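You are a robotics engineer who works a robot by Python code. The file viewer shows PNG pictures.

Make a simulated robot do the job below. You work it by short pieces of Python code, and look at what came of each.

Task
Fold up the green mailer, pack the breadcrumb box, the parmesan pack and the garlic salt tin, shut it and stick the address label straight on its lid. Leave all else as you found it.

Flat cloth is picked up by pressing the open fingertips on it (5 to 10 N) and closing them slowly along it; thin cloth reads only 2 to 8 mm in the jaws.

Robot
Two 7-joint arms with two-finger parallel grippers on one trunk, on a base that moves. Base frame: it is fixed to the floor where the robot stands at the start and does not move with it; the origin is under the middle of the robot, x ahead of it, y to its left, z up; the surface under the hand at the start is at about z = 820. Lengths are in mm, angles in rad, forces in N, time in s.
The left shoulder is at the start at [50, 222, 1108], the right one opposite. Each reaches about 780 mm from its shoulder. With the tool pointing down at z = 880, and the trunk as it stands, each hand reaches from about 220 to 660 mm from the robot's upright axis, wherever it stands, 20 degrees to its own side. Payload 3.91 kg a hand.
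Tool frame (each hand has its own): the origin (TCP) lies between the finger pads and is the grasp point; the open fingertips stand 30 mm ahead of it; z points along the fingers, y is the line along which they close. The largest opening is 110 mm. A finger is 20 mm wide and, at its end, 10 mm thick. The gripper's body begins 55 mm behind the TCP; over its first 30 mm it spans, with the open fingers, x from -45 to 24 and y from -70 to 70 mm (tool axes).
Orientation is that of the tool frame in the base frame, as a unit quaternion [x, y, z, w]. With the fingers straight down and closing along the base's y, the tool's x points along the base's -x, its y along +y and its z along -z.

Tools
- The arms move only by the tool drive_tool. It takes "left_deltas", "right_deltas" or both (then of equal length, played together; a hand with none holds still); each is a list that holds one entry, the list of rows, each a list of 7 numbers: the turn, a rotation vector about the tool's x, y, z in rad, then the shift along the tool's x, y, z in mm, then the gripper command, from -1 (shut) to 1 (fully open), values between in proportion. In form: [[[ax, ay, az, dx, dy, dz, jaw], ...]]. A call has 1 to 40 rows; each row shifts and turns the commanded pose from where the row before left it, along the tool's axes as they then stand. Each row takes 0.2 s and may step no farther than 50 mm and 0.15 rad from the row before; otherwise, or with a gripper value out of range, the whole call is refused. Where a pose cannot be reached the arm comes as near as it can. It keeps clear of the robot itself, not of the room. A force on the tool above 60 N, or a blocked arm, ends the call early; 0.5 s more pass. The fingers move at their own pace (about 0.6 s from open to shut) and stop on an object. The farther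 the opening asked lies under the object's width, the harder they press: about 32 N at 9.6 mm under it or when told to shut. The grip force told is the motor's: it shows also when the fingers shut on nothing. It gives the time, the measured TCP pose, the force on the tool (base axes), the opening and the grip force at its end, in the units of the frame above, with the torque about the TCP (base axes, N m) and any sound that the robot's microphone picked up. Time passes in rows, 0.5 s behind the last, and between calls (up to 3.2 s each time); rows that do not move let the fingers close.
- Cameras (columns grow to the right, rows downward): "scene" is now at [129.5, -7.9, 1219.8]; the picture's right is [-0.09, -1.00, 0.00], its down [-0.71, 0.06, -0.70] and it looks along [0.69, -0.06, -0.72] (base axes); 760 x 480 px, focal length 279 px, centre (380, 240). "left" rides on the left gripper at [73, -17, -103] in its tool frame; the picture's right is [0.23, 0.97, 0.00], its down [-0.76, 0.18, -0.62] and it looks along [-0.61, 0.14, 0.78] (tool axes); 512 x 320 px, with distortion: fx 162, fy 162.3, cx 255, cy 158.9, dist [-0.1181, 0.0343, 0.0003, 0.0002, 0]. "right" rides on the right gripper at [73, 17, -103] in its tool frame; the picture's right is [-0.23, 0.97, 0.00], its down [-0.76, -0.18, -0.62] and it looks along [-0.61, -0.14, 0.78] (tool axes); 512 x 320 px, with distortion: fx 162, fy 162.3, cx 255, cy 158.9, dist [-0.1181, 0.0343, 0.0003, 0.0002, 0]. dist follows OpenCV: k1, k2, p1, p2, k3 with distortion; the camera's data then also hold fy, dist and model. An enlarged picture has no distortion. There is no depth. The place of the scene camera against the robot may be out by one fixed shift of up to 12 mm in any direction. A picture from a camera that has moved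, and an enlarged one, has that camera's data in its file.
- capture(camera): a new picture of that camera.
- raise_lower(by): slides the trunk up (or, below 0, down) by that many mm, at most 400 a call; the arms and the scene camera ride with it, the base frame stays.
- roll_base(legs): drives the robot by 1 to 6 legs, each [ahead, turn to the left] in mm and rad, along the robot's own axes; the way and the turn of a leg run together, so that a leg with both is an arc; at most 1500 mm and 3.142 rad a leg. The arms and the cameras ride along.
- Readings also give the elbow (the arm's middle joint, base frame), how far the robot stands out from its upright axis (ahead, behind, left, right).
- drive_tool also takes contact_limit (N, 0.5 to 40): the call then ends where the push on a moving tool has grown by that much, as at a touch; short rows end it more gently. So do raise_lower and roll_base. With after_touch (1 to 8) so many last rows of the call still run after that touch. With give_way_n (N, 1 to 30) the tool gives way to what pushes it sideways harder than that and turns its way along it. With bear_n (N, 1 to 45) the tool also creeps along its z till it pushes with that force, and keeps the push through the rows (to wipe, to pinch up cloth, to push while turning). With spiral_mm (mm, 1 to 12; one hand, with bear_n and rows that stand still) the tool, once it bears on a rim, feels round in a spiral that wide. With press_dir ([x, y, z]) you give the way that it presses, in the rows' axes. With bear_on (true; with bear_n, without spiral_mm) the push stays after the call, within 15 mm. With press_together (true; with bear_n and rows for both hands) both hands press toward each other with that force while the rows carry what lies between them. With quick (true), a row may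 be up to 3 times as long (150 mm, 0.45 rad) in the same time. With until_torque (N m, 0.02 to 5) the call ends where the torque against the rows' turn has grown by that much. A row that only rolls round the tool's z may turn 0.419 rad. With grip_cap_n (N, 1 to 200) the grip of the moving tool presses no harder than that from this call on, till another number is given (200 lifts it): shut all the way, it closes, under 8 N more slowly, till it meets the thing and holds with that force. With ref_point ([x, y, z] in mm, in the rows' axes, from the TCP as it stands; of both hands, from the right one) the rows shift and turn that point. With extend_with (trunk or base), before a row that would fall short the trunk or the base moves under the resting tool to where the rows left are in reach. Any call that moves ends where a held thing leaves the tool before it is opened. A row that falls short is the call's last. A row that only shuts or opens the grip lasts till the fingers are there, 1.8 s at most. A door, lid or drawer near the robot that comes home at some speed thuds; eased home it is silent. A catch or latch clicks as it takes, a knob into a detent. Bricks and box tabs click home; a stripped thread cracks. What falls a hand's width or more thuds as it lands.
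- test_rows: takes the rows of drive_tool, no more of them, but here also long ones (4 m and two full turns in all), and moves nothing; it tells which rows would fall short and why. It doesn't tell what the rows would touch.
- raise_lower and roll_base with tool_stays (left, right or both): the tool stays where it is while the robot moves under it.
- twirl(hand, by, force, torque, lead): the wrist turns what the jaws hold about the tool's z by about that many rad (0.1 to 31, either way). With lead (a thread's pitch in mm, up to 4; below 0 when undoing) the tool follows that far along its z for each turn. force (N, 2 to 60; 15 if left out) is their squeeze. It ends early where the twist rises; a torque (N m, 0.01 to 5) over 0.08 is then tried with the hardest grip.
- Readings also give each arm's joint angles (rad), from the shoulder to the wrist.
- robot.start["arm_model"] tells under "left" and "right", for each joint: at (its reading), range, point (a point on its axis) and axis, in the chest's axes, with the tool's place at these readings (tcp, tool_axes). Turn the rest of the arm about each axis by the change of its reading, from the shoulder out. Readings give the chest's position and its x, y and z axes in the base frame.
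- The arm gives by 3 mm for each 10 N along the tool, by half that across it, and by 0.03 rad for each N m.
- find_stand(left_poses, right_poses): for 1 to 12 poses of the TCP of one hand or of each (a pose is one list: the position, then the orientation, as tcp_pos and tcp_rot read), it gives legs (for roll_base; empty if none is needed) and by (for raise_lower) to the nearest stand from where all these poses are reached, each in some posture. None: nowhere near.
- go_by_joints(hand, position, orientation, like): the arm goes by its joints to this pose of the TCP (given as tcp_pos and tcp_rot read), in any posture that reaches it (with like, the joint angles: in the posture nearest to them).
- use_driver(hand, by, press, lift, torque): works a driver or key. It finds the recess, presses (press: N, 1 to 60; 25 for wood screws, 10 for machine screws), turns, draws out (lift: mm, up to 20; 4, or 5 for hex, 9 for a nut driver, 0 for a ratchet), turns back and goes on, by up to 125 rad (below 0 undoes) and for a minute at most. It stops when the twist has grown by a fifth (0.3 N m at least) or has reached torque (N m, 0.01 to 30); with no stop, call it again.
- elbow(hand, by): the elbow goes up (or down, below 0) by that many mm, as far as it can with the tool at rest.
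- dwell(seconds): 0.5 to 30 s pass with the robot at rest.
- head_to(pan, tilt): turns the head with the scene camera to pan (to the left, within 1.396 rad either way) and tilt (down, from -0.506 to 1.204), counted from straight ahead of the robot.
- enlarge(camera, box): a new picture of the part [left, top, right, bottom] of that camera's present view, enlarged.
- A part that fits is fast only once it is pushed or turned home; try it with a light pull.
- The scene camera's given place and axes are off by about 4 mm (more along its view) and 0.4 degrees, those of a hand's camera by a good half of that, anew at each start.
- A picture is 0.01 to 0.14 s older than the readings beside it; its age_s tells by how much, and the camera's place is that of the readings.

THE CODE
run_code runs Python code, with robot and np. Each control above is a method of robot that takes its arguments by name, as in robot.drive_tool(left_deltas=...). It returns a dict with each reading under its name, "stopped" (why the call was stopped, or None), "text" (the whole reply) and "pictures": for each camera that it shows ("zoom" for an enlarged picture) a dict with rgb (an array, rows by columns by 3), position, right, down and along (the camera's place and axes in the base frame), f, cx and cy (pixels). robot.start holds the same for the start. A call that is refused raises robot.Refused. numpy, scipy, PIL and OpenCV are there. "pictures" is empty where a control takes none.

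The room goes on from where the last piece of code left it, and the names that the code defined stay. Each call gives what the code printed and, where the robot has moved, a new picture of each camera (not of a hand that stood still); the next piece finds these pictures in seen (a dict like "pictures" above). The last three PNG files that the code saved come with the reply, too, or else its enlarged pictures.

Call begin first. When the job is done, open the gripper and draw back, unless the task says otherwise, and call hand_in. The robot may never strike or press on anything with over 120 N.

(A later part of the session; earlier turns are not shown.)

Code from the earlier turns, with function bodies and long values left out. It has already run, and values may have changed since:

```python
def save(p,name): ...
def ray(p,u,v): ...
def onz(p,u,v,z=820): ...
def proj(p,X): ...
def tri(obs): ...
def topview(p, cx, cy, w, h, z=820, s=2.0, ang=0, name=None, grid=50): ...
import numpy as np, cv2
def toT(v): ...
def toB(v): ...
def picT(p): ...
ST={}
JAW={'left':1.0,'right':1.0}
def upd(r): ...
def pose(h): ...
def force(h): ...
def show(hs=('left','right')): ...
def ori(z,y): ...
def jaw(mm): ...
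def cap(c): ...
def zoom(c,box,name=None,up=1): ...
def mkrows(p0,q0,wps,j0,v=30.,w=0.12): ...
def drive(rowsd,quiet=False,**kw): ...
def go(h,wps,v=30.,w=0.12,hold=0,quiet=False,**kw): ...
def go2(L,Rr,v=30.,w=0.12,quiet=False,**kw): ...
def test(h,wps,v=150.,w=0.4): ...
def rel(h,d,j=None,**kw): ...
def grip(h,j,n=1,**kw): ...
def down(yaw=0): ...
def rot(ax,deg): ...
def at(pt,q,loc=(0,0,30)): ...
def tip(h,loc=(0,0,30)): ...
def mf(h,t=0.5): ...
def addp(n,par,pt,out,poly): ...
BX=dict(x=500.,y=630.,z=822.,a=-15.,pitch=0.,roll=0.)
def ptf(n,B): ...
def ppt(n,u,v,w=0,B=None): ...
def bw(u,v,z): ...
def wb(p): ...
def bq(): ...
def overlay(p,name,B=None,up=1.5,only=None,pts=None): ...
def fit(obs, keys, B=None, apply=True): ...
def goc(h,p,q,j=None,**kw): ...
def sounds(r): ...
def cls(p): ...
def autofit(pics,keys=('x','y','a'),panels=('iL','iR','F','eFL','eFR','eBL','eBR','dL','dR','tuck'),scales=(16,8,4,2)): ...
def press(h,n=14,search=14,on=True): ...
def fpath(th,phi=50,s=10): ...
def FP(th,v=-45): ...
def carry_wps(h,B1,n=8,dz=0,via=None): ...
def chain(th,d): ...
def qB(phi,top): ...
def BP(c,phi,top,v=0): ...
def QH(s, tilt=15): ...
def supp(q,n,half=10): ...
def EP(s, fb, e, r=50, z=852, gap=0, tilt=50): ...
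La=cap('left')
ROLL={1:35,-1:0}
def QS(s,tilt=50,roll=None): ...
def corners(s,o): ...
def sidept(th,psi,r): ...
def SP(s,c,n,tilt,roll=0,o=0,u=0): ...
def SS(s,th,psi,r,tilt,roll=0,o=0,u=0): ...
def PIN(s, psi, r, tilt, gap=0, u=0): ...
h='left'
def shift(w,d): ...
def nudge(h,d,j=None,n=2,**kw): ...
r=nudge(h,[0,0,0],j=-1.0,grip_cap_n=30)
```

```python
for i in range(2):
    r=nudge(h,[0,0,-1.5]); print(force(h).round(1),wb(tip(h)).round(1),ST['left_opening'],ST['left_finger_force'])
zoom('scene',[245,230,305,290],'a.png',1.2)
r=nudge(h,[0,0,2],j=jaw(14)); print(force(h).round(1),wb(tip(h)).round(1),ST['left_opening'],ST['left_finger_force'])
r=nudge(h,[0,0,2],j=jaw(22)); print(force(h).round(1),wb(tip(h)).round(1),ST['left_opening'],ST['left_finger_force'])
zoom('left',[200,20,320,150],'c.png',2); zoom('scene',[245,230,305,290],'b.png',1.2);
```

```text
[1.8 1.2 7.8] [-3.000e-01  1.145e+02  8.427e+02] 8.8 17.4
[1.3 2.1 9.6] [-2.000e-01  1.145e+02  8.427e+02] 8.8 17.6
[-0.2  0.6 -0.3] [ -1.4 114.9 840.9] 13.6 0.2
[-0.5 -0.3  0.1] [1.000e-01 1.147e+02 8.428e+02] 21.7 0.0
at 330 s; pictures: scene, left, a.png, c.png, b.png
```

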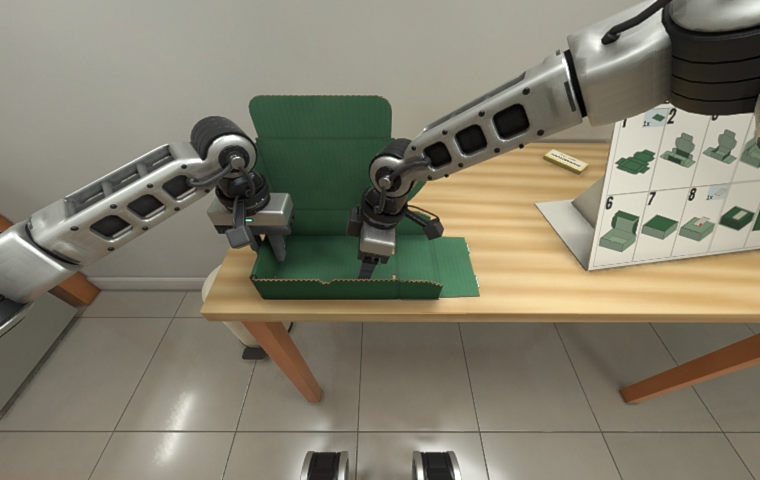

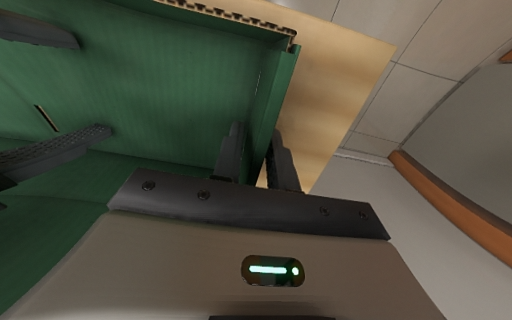

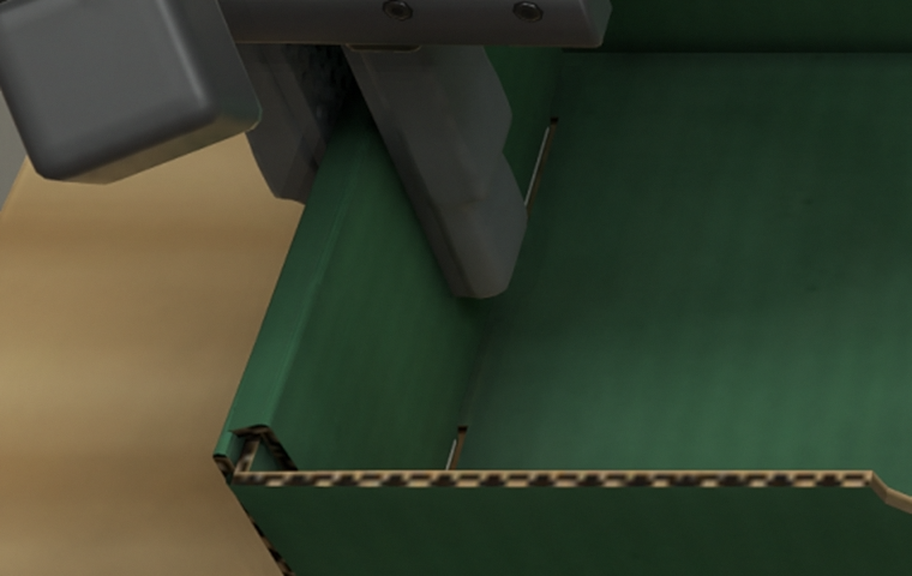

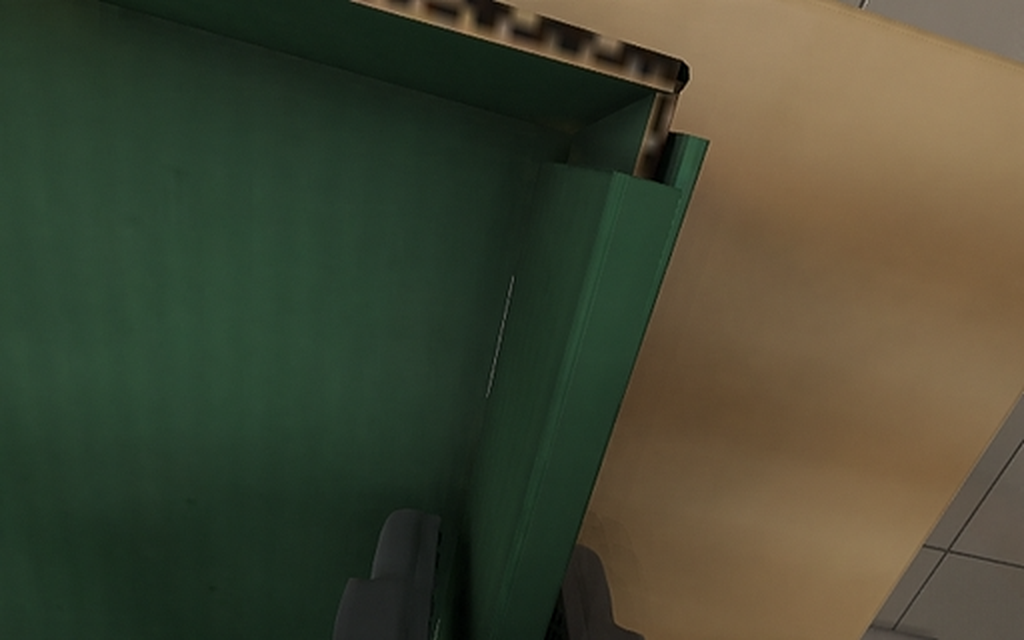

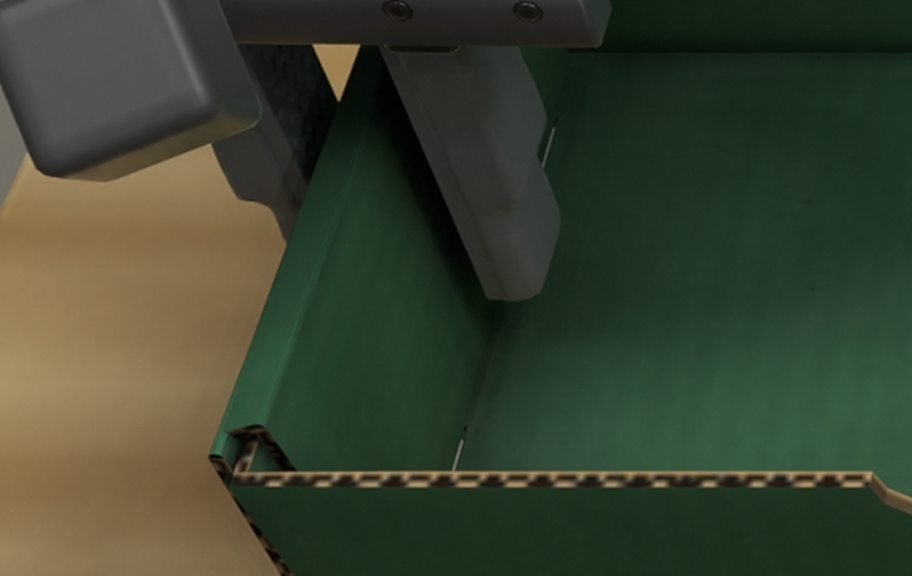

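```python
print([k for k in ST if not k.startswith(('left_','right_'))])
rel(h,[0,0,65],v=15,quiet=True)
q=QS(1,0,0)
goc(h,at(bw(5,113,905),q),q,-1.0)
zoom('scene',[240,240,300,305],'b.png',1.5); zoom('left',[190,10,330,130],'c.png',2);
```

```text
['stopped', 'text', 't', 'trunk travel left (down, up)', 'robot x, y, heading', 'stands out', 'chest position', 'chest axes', 'head pan, tilt', "left joints allow a turn about the tool's z of", 'stopped in row 8 (left hand)', 'stopped in row 9 (left hand)', 'right hand out of reach, approached as far as the arm can', "right joints allow a turn about the tool's z of", 'stopped in row 10 (left hand)', 'stopped in row 9 (right hand)', 'left hand out of reach, approached as far as the arm can']
left pos [454.2 801.1 934.2] z [ 0.  0. -1.] y [0. 1. 0.] F [ 0.3 -0.4 -1. ] Tq [ 0.    0.   -0.02] open 0.2 gf 25.1 elb [ 277. 1023. 1073.]
at 333 s; pictures: scene, left, b.png, c.png
```

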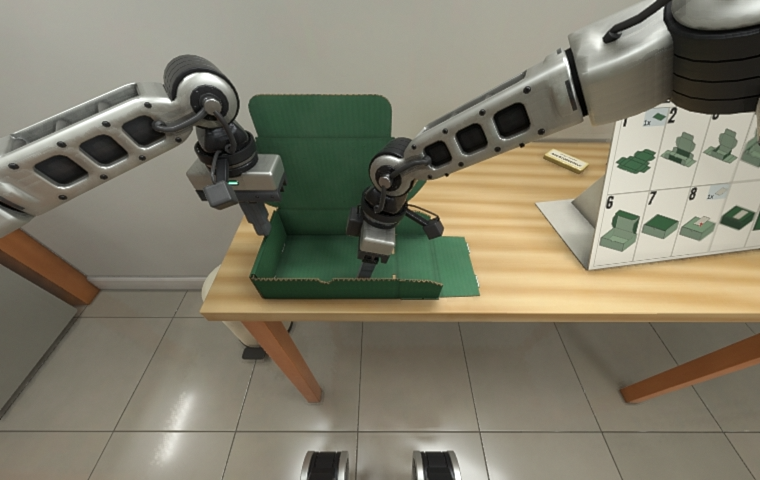

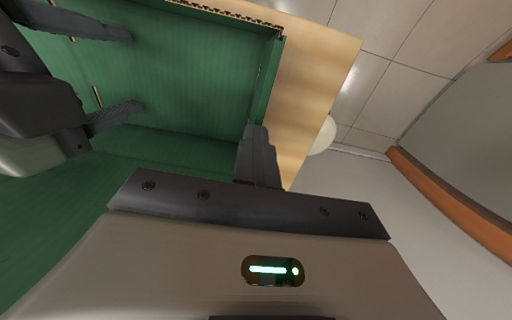

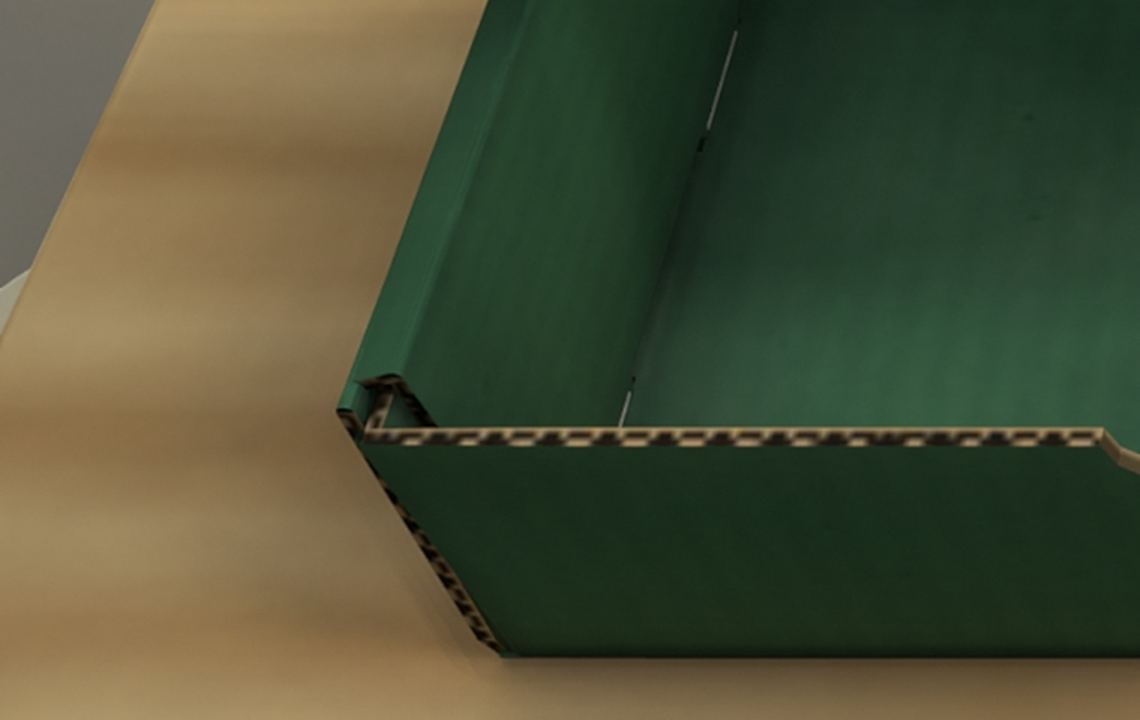

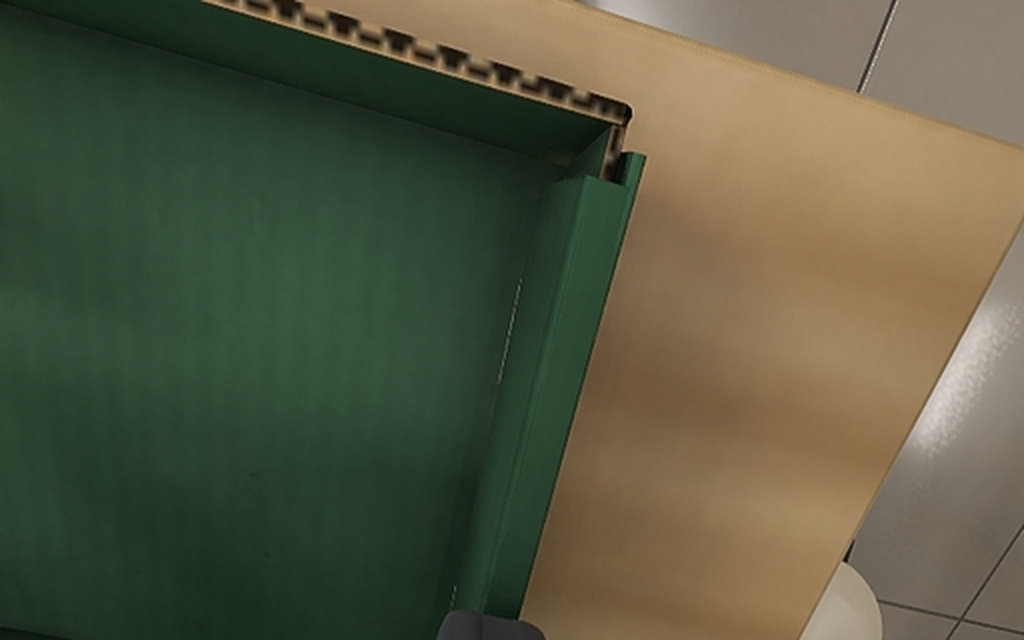

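```python
goc(h,at(bw(0,113,900),q),q)
press(h,12,on=False); print(tip(h))
zoom('scene',[240,240,300,305],'a.png',1.2)
rel(h,[0,0,25],v=10,quiet=True)
zoom('scene',[240,240,300,305],'b.png',1.2);
```

```text
left pos [451.8 801.5 931.3] z [ 0.  0. -1.] y [0.01 1.   0.  ] F [-0.  -0.2  0.4] Tq [-0.04 -0.    0.02] open 0.2 gf 24.9 elb [ 269. 1024. 1066.]
touch at tip [451.1 802.9 894.3]
left pos [451.1 802.7 923.9] z [ 0.  0. -1.] y [0.01 1.   0.  ] F [-1.5  1.7 10.7] Tq [0.05 0.11 0.  ] open 0.2 gf 25.2 elb [ 269. 1022. 1066.]
[451.13169707 802.78618748 893.90012   ]
at 339 s; pictures: scene, left, a.png, b.png
```

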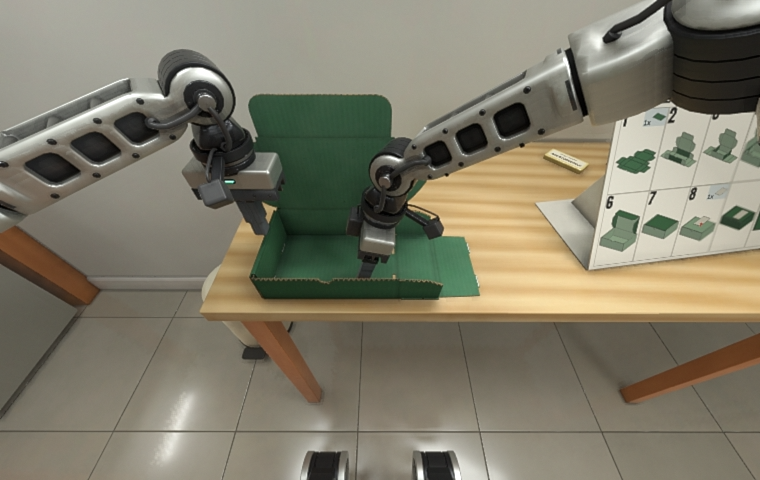

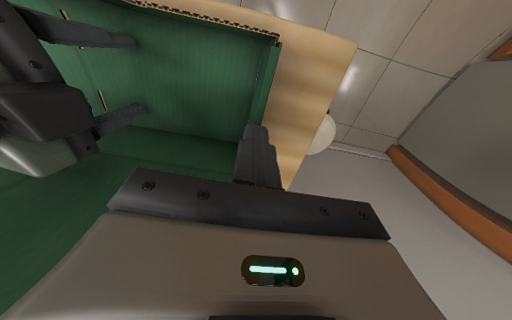

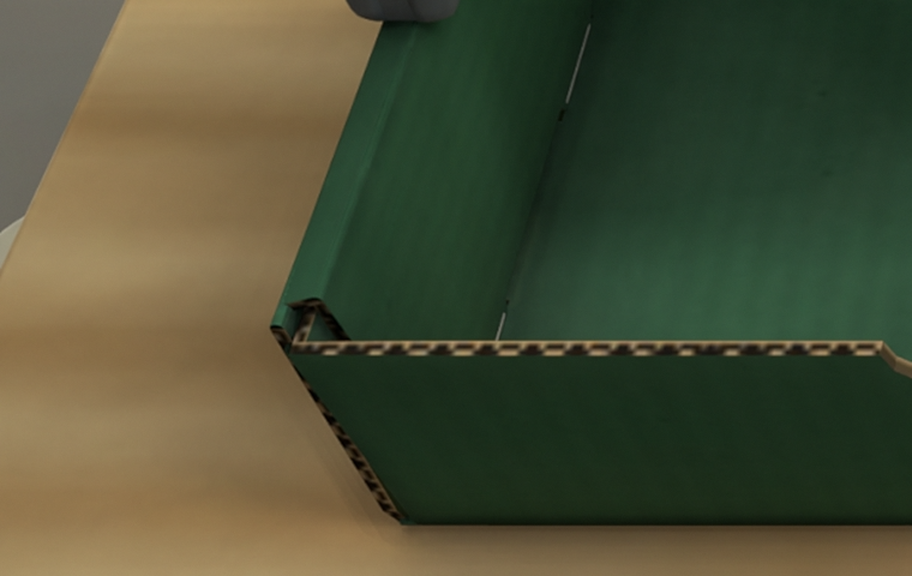

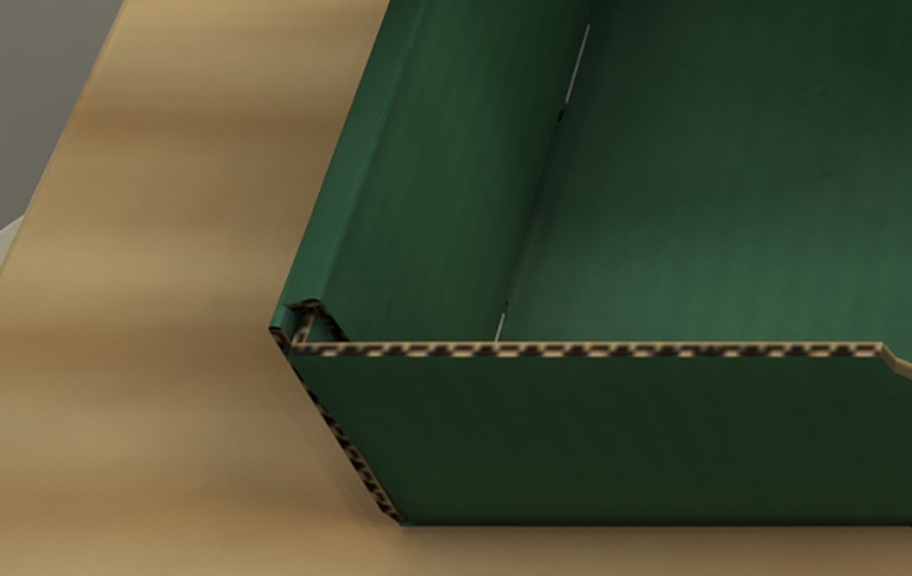

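```python
rel('right',[0,-20,90],v=20,quiet=True)
wr=[([430,540,960],down(-200)),([450,480,960],down(-120)),([480,440,930],down(-30)),(at(bw(60,-250,840),down(0)),down(0),1.0)]
go('right',wr)
Ra=cap('right')
uv=proj(Ra,[ppt('iR',-39,-259),ppt('iR',39,-259)]); print(uv)
c=uv[0]; Rz=zoom('right',[c[0]-43,c[1]-27,c[0]+43,c[1]+27],'a.png',2)
q=bq()*down(90)
go('left',[(at(bw(0,90,915),q),q,jaw(100)),(at(bw(0,75,840),q),q)])
La=cap('left')
uv=proj(La,[ppt('base',-39,108),ppt('base',39,108)]); print(uv)
c=uv[0]; Lz=zoom('left',[c[0]-43,c[1]-27,c[0]+43,c[1]+27],'b.png',2)
```

```text
right pos [511.1 439.9 871.3] z [-0.01 -0.   -1.  ] y [-0.  1. -0.] F [ 0.6 -1.1  0.1] Tq [ 0.02 -0.04  0.02] open 109.7 gf 0.1 elb [ 326.  241. 1157.]
[[213.56874039   4.25872256]
 [241.48917539 103.73676006]]
Traceback (most recent call last):
  File "code51", line 7, in <module>
    c=uv[0]; Rz=zoom('right',[c[0]-43,c[1]-27,c[0]+43,c[1]+27],'a.png',2)
                ~~~~^^^^^^^^^^^^^^^^^^^^^^^^^^^^^^^^^^^^^^^^^^^^^^^^^^^^^
Refused: -22 is not a number from 0 to 320
at 350 s; pictures: scene, right
```

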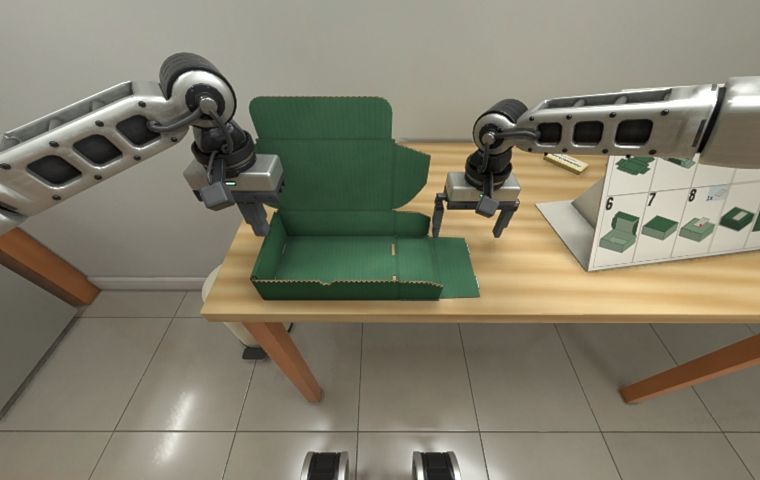

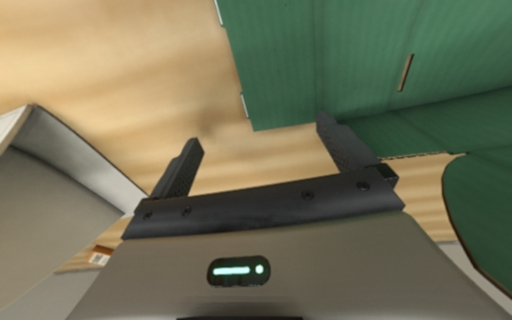

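```python
def zat(c,pic,X,name,w=86,up=2):
    W,H=(760,480) if c=='scene' else (512,320); hgt=w*H/W
    u,v=proj(pic,X)[0]; l=np.clip(u-w/2,0,W-w); t=np.clip(v-hgt/2,0,H-hgt)
    return zoom(c,[l,t,l+w,t+hgt],name,up)
Rz=zat('right',Ra,ppt('iR',39,-259),'a.png')
q=bq()*down(90)
go('left',[(at(bw(0,90,915),q),q,jaw(100)),(at(bw(0,75,840),q),q)])
La=cap('left')
Lz=zat('left',La,ppt('base',-39,108),'b.png'); Lz2=zat('left',La,ppt('base',39,108),'c.png')
```

```text
left pos [451.5 764.8 868.1] z [-0.  0. -1.] y [-1. -0.  0.] F [-0.   0.1 -0.2] Tq [-0.04  0.02  0.02] open 99.7 gf 0.0 elb [ 285.  999. 1044.]
at 354 s; pictures: scene, left, a.png, b.png, c.png
```

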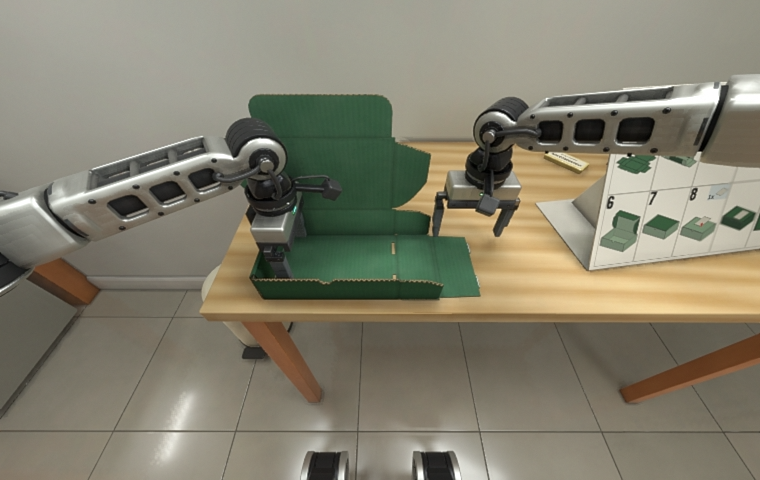

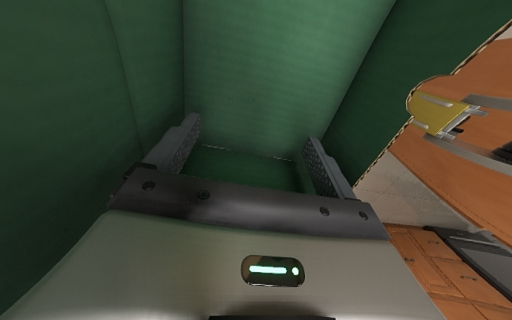

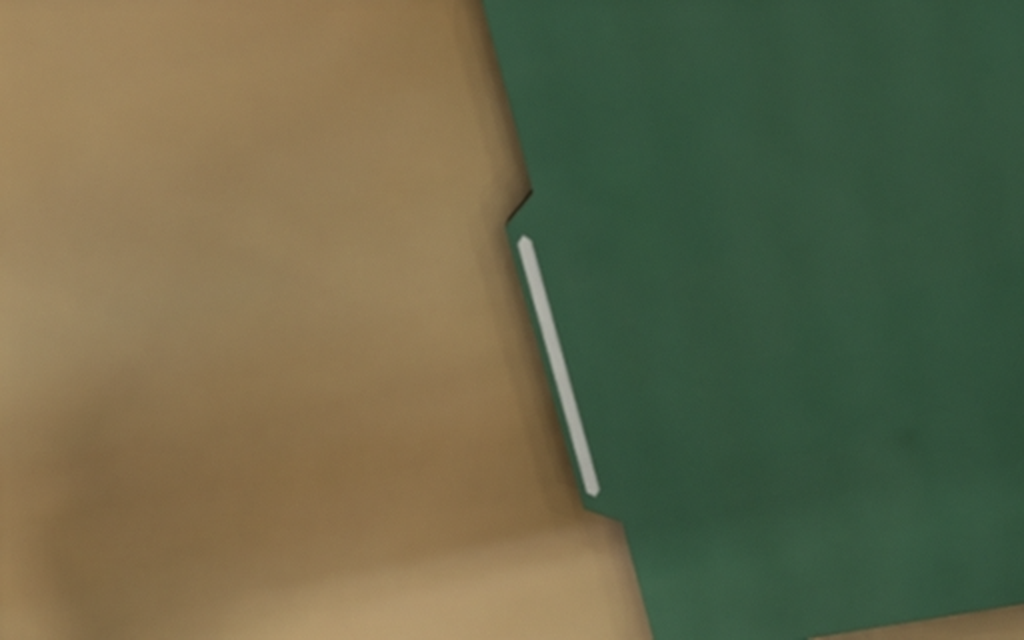

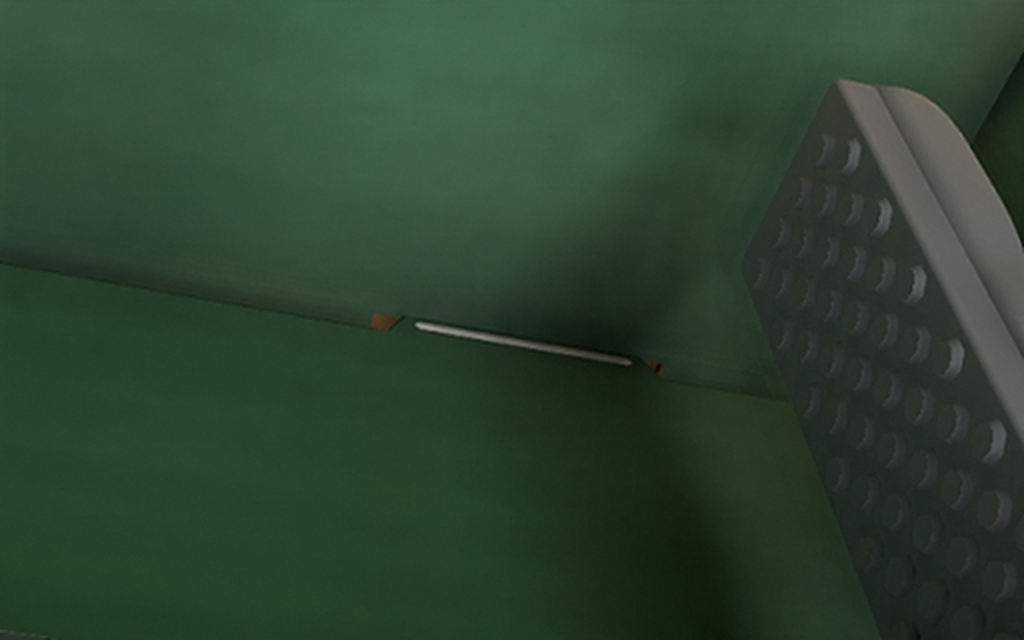

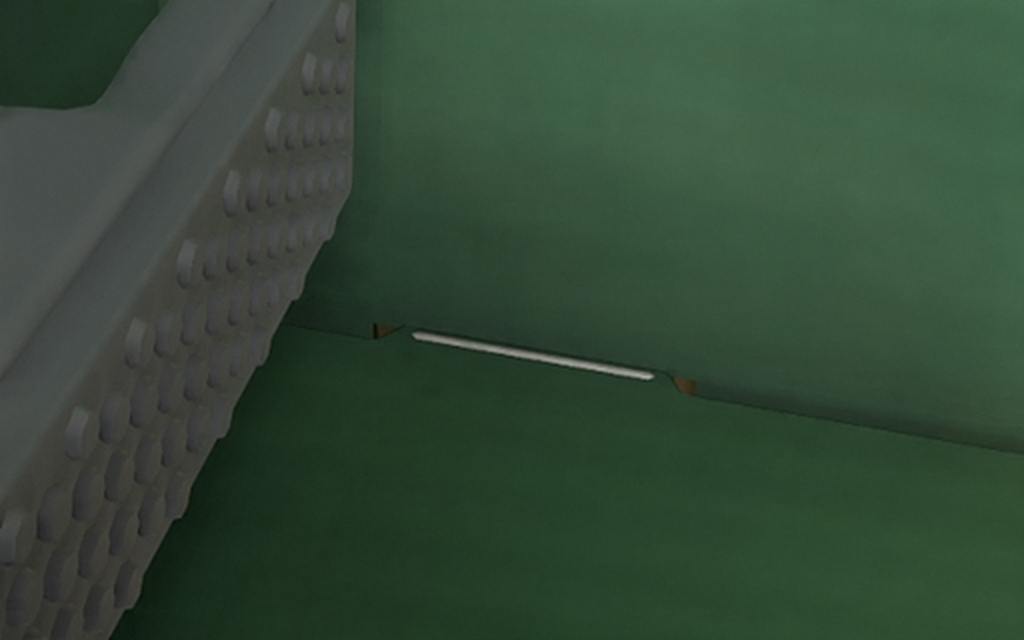

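```python
h='left'
q=bq()*down(0)
go(h,[(at(bw(0,75,915),bq()*down(90)),bq()*down(90)),(at(bw(0,112,915),q),q,-1.0)],quiet=True)
goc(h,at(bw(0,112,900),q),q)
press(h,6,on=False); print(tip(h))
for n in(14,22,30):
    r=drive({h:[[0,0,0,0,0,0,-1.0]]*5},bear_n=n,quiet=True); print(n,force(h).round(1),tip(h).round(2))
zoom('scene',[240,240,300,305],'a.png',1.2)
r=drive({h:[[0,0,0,0,0,0,-1.0]]*5},bear_n=3,quiet=True); print(force(h).round(1),tip(h).round(2))
rel(h,[0,0,25],v=10,quiet=True)
zoom('scene',[240,240,300,305],'b.png',1.2);
```

```text
left pos [450.  803.9 931.5] z [ 0.   -0.01 -1.  ] y [ 0.01  1.   -0.01] F [0.  1.6 0.4] Tq [-0.02  0.03  0.01] open 0.0 gf 24.6 elb [ 273. 1033. 1086.]
touch at tip [449.4 805.1 893.6]
left pos [449.3 805.1 923.3] z [ 0.   -0.01 -1.  ] y [ 0.01  1.   -0.01] F [-0.8  0.6  6.3] Tq [-0.    0.04 -0.01] open 0.0 gf 24.3 elb [ 267. 1031. 1086.]
[449.44519737 804.98389191 893.30078017]
14 [-1.5  1.3 13.6] [449.38 804.8  893.1 ]
22 [-3.1  3.1 22.5] [451.18 805.68 891.9 ]
30 [-5.3  1.9 29.4] [451.3  805.37 891.8 ]
[-0.8  0.5  3.2] [451.26 805.89 892.4 ]
at 369 s; pictures: scene, left, a.png, b.png
```

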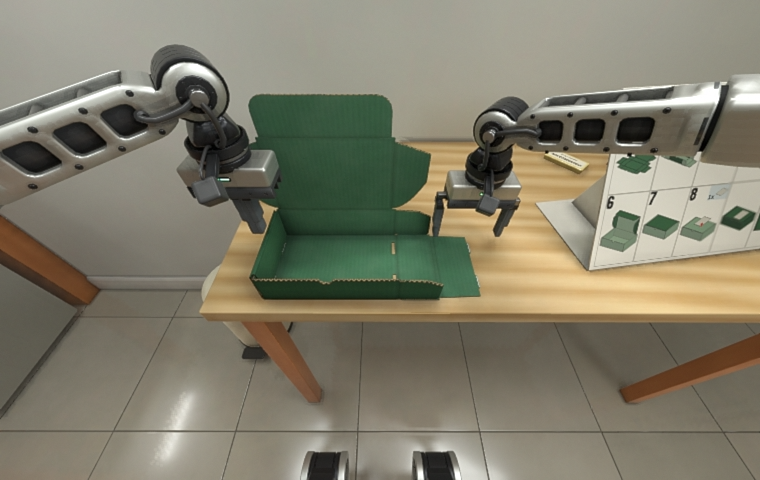

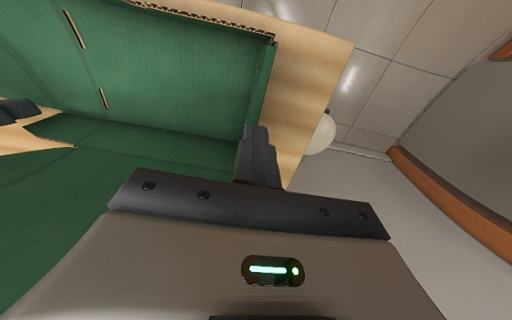

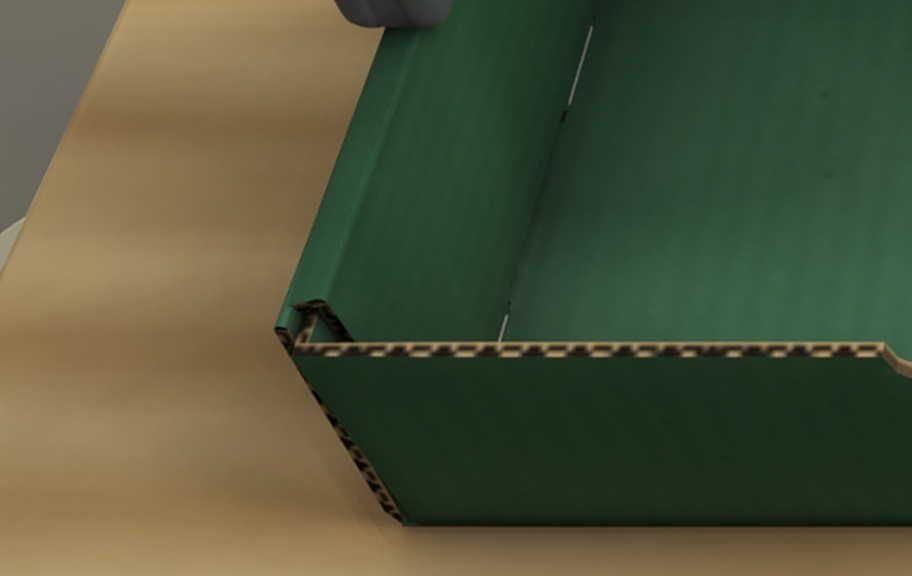

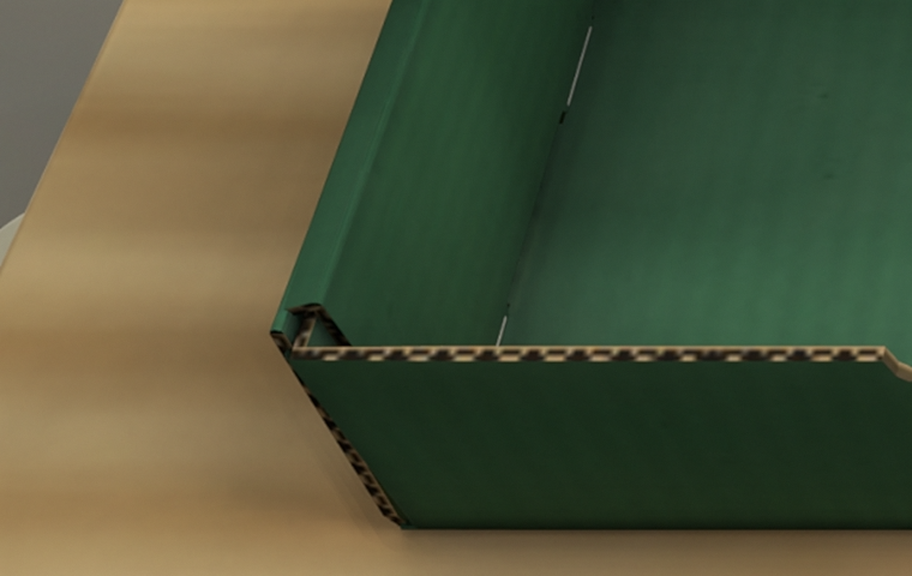

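```python
qh=QH(1)
wl=[(at(bw(-10,100,935),down(90)),down(90),jaw(70)),(at(bw(-25,90,935),down(180)),down(180)),(at(bw(-15,70,935),down(265)),down(265)),(at(bw(-5,50,915),qh),qh)]
r=test('left',wl,v=60,w=0.3)
go('left',wl,quiet=True)
goc('left',at(bw(-5,50,835),qh),qh,v=15)
press('left',18)
go('right',[(at(bw(0,-250,910),down(0)),down(0),-1.0)],quiet=True)
Ra=cap('right'); Z=zoom('scene',[220,170,500,345])
autofit([Ra],panels=('iR','oR'),scales=(4,2)); overlay(Ra,'a.png',up=2.5); overlay(Z,'b.png');
```

```text
left 18 rows: every row is in reach
left pos [444.9 746.9 864.2] z [ 0.   -0.25 -0.97] y [ 1. -0.  0.] F [-0.7 -0.5 -0.2] Tq [-0.    0.01  0.01] open 70.0 gf 0.1 elb [ 261. 1020. 1035.]
touch at tip [444.1 738.1 826.3]
left pos [444.2 745.8 854.8] z [ 0.   -0.26 -0.97] y [ 1. -0.  0.] F [-2.5  2.3 17.5] Tq [ 0.11  0.32 -0.02] open 70.1 gf 0.6 elb [ 261. 1015. 1032.]
{'x': 449.0, 'y': 694.0, 'a': 0.4} score 27
at 387 s; pictures: scene, right, left, a.png, b.png
```

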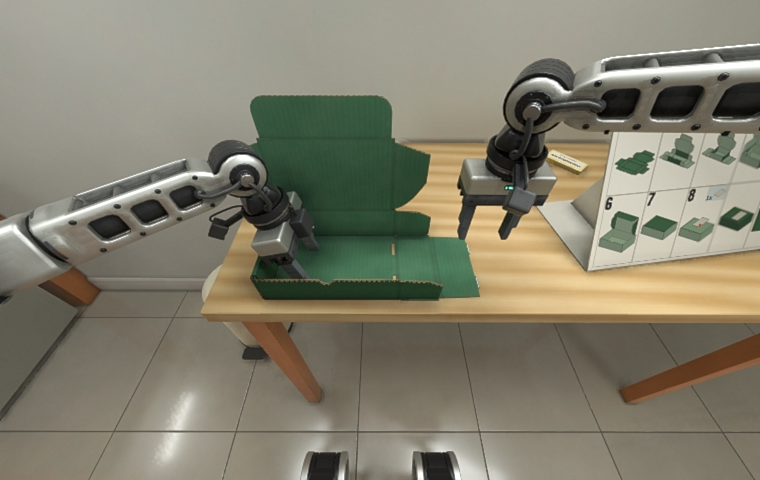

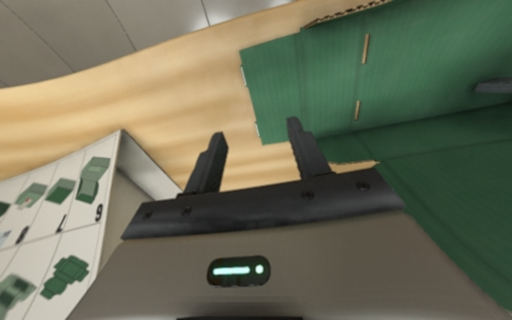

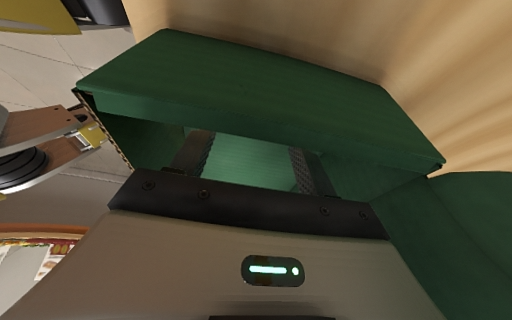

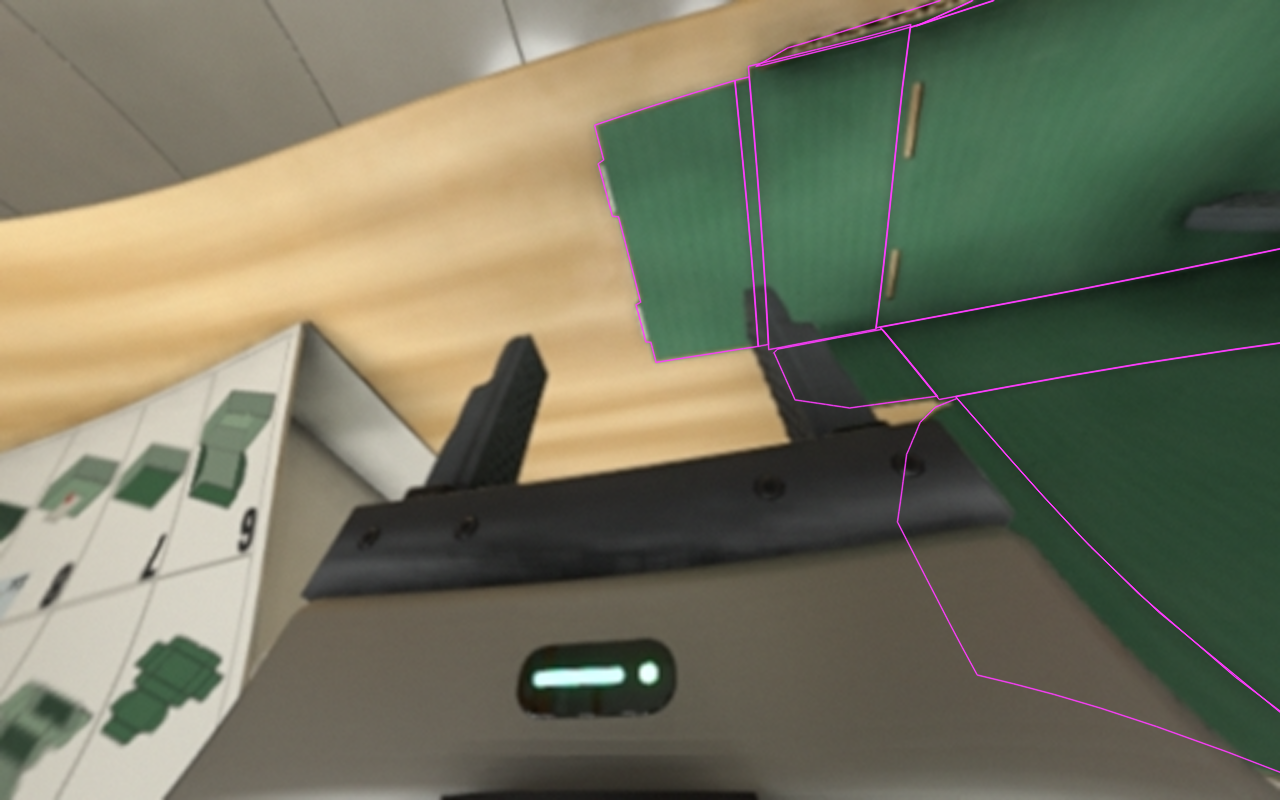

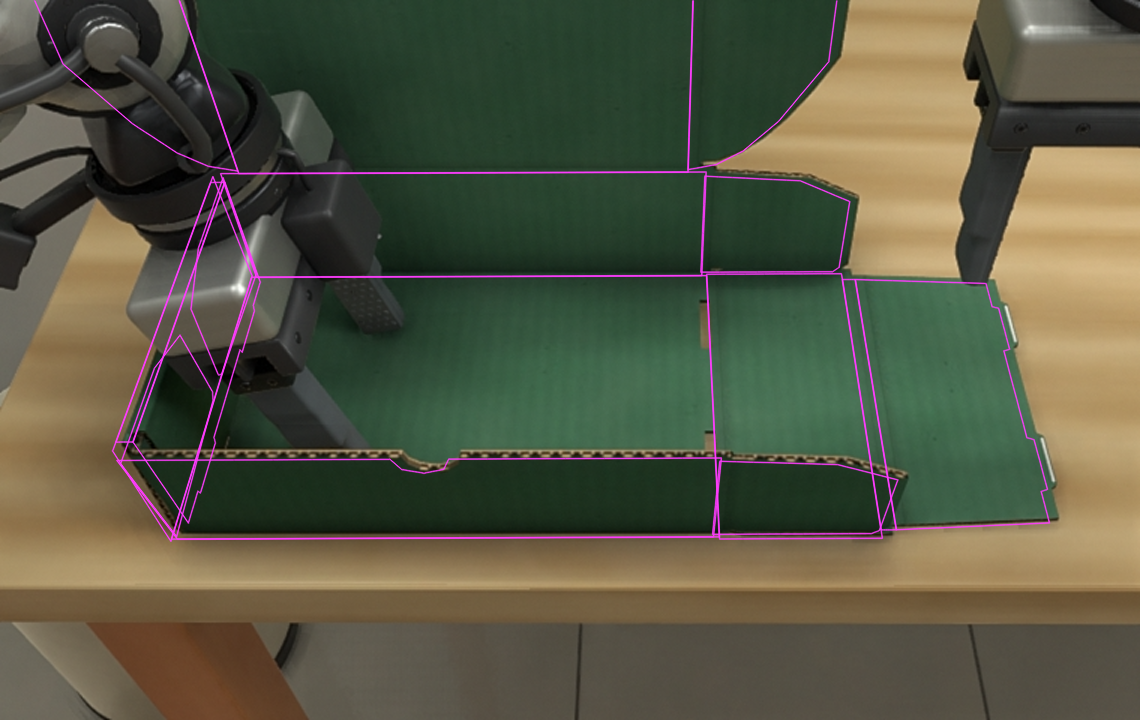

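```python
BX.update(x=449.5,y=692.5,a=0.2,F=87,B=87)
CARD=np.array([[442,213,820],[582.5,241,1089],[637,-171,1089],[497,-199,820]],float)
CP=np.array([CARD[0]+(CARD[1]-CARD[0])*a+(CARD[3]-CARD[0])*b for a in np.linspace(0,1,25) for b in np.linspace(0,1,35)])
def cardgap(h='right'):
    p,q=pose(h); W=p+q.apply([0,0,-190]); E=toT(ST[h+'_elbow'])
    d=lambda A:np.min(np.linalg.norm(A[:,None]-CP[None],axis=2))
    return dict(forearm=round(d(np.linspace(E,W,20))-50),hand=round(d(np.linspace(W,p,10))-70),cam=round(d((p+q.apply([85,17 if h=='right' else -17,-115]))[None])-30))
h='right'; s=-1; ROLL[-1]=0
w=[EP(s,-1,0,gap=14,z=930),EP(s,-1,0,gap=14)]
r=test(h,w+[EP(s,-1,e) for e in range(0,125,15)],v=30,w=0.12)
if 'every row' in r['text']:
    go(h,w[0],quiet=True); print(cardgap()); goc(h,*w[1],v=15); print(cardgap())
    for es in([0,15,30,45],[60,75,90],[105,115,124]):
        r=go(h,[EP(s,-1,e) for e in es],v=7,quiet=True); print(es[-1],mf(h,0.6).round(1),wb(tip(h)).round(1),cardgap())
        if r['stopped']: show(); break
    go(h,[EP(s,-1,e) for e in(105,90,75,60)],v=8,quiet=True)
    q=QS(s,50); go(h,(at(bw(0,-215,880),q),q)); print(cardgap())
BX['eFR']=84
Z=zoom('scene',[330,190,500,320]); overlay(Z,'b.png');
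```

```text
right 20 rows: every row is in reach
{'forearm': 185, 'hand': 165, 'cam': 297}
right pos [349.5 505.2 871.9] z [-0.    0.76 -0.64] y [-0.    0.64  0.76] F [-0.  -0.6  0.2] Tq [-0.01  0.04  0.01] open 0.0 gf 25.7 elb [ 213.  129. 1100.]
{'forearm': 162, 'hand': 142, 'cam': 276}
45 [-2.1 -0.8 -0.7] [ -51.5 -156.3  845.3] {'forearm': 130, 'hand': 113, 'cam': 248}
90 [-0.5 -1.1 -0.1] [ -23.4 -120.   844.6] {'forearm': 132, 'hand': 128, 'cam': 262}
124 [1.9 0.3 0.3] [-23.8 -93.1 842.1] {'forearm': 143, 'hand': 154, 'cam': 286}
right pos [453.6 453.5 900.2] z [-0.01  0.77 -0.64] y [-0.    0.64  0.77] F [-0.8 -0.2 -0.3] Tq [-0.02  0.03  0.01] open 0.0 gf 25.2 elb [ 233.  142. 1099.]
{'forearm': 63, 'hand': 43, 'cam': 178}
at 406 s; pictures: scene, right, b.png
```

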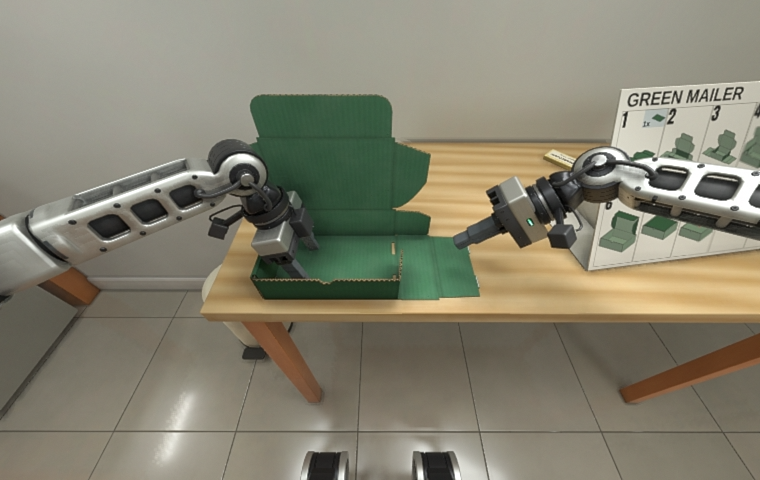

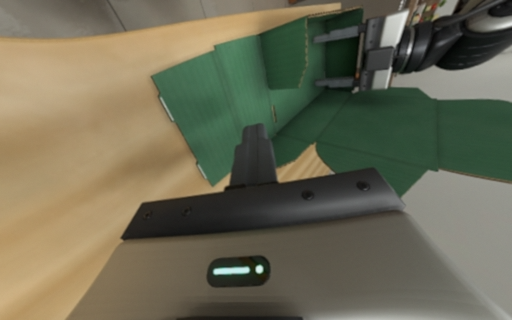

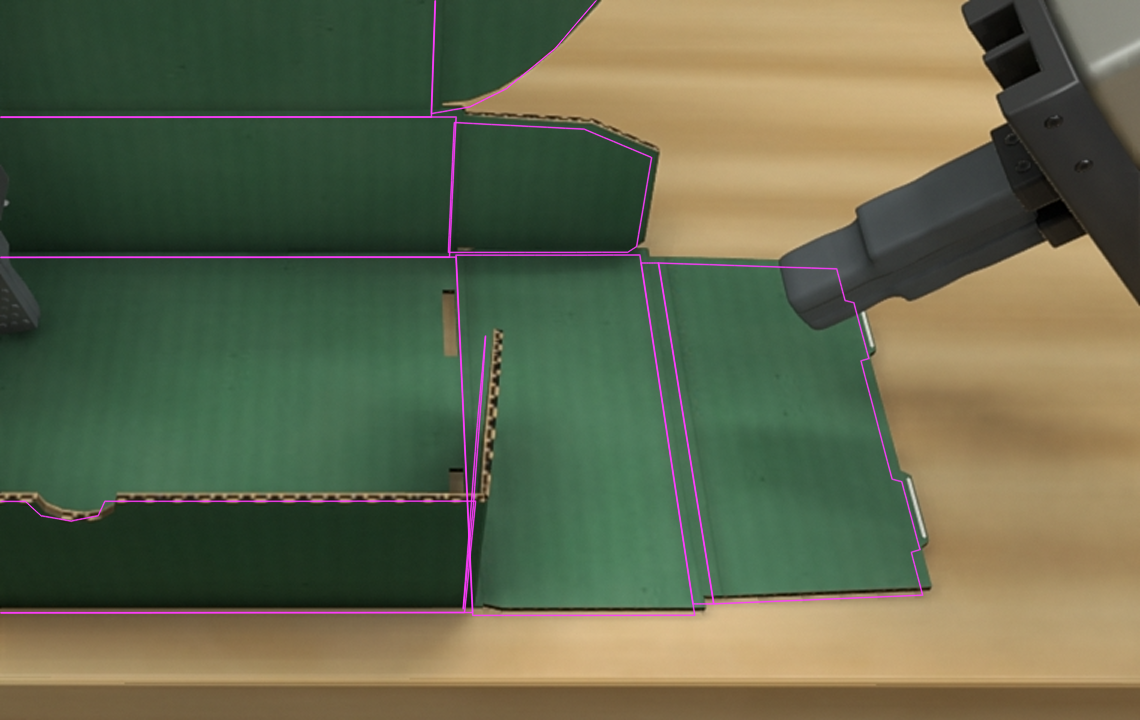

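```python
w=[(at(bw(45,-197,865),QS(s,48)),QS(s,48)),EP(s,1,0,r=86,gap=14,z=856,tilt=48),EP(s,1,0,gap=14,z=856,tilt=48)]
r=test(h,w+[EP(s,1,e,z=856,tilt=48) for e in range(0,125,15)],v=30,w=0.12)
ok='every row' in r['text']
for x in w:
    if not ok: break
    go(h,x,v=15,quiet=True); g=cardgap(); print(g,toT(ST['right_elbow']).round()); ok=min(g.values())>20
if ok:
    for es in([0,15,30,45],[60,75,90],[105,115,124]):
        r=go(h,[EP(s,1,e,z=856,tilt=48) for e in es],v=7,quiet=True); print(es[-1],mf(h,0.6).round(1),wb(tip(h)).round(1),cardgap())
        if r['stopped']: show(); break
    go(h,[EP(s,1,e,z=856,tilt=48) for e in(105,90,75,65)],v=8,quiet=True)
    q=QS(s,20); go(h,(at(bw(0,-215,880),q),q)); print(cardgap())
BX['eBR']=84; BX['eFR']=85
Z=zoom('scene',[330,190,500,320]); overlay(Z,'b.png');
```

```text
right 15 rows: every row is in reach
{'forearm': 59, 'hand': 41, 'cam': 173} [ 270.  171. 1090.]
{'forearm': 34, 'hand': 28, 'cam': 146} [ 300.  214. 1076.]
{'forearm': 64, 'hand': 66, 'cam': 184} [ 309.  231. 1079.]
45 [ 0.8  0.1 -0.5] [  51.2 -158.3  848.5] {'forearm': 80, 'hand': 74, 'cam': 201}
90 [ 0.1 -0.9 -0.4] [  21.8 -120.4  848.8] {'forearm': 113, 'hand': 117, 'cam': 245}
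124 [-0.3  0.4  0.4] [ 22.  -94.7 850.2] {'forearm': 128, 'hand': 143, 'cam': 271}
right pos [450.  466.1 905.9] z [ 0.    0.34 -0.94] y [-0.01  0.94  0.34] F [-0.1  0.3  0.5] Tq [-0.01 -0.01  0.02] open 0.0 gf 25.3 elb [ 281.  185. 1164.]
{'forearm': 145, 'hand': 131, 'cam': 239}
at 421 s; pictures: scene, right, b.png
```

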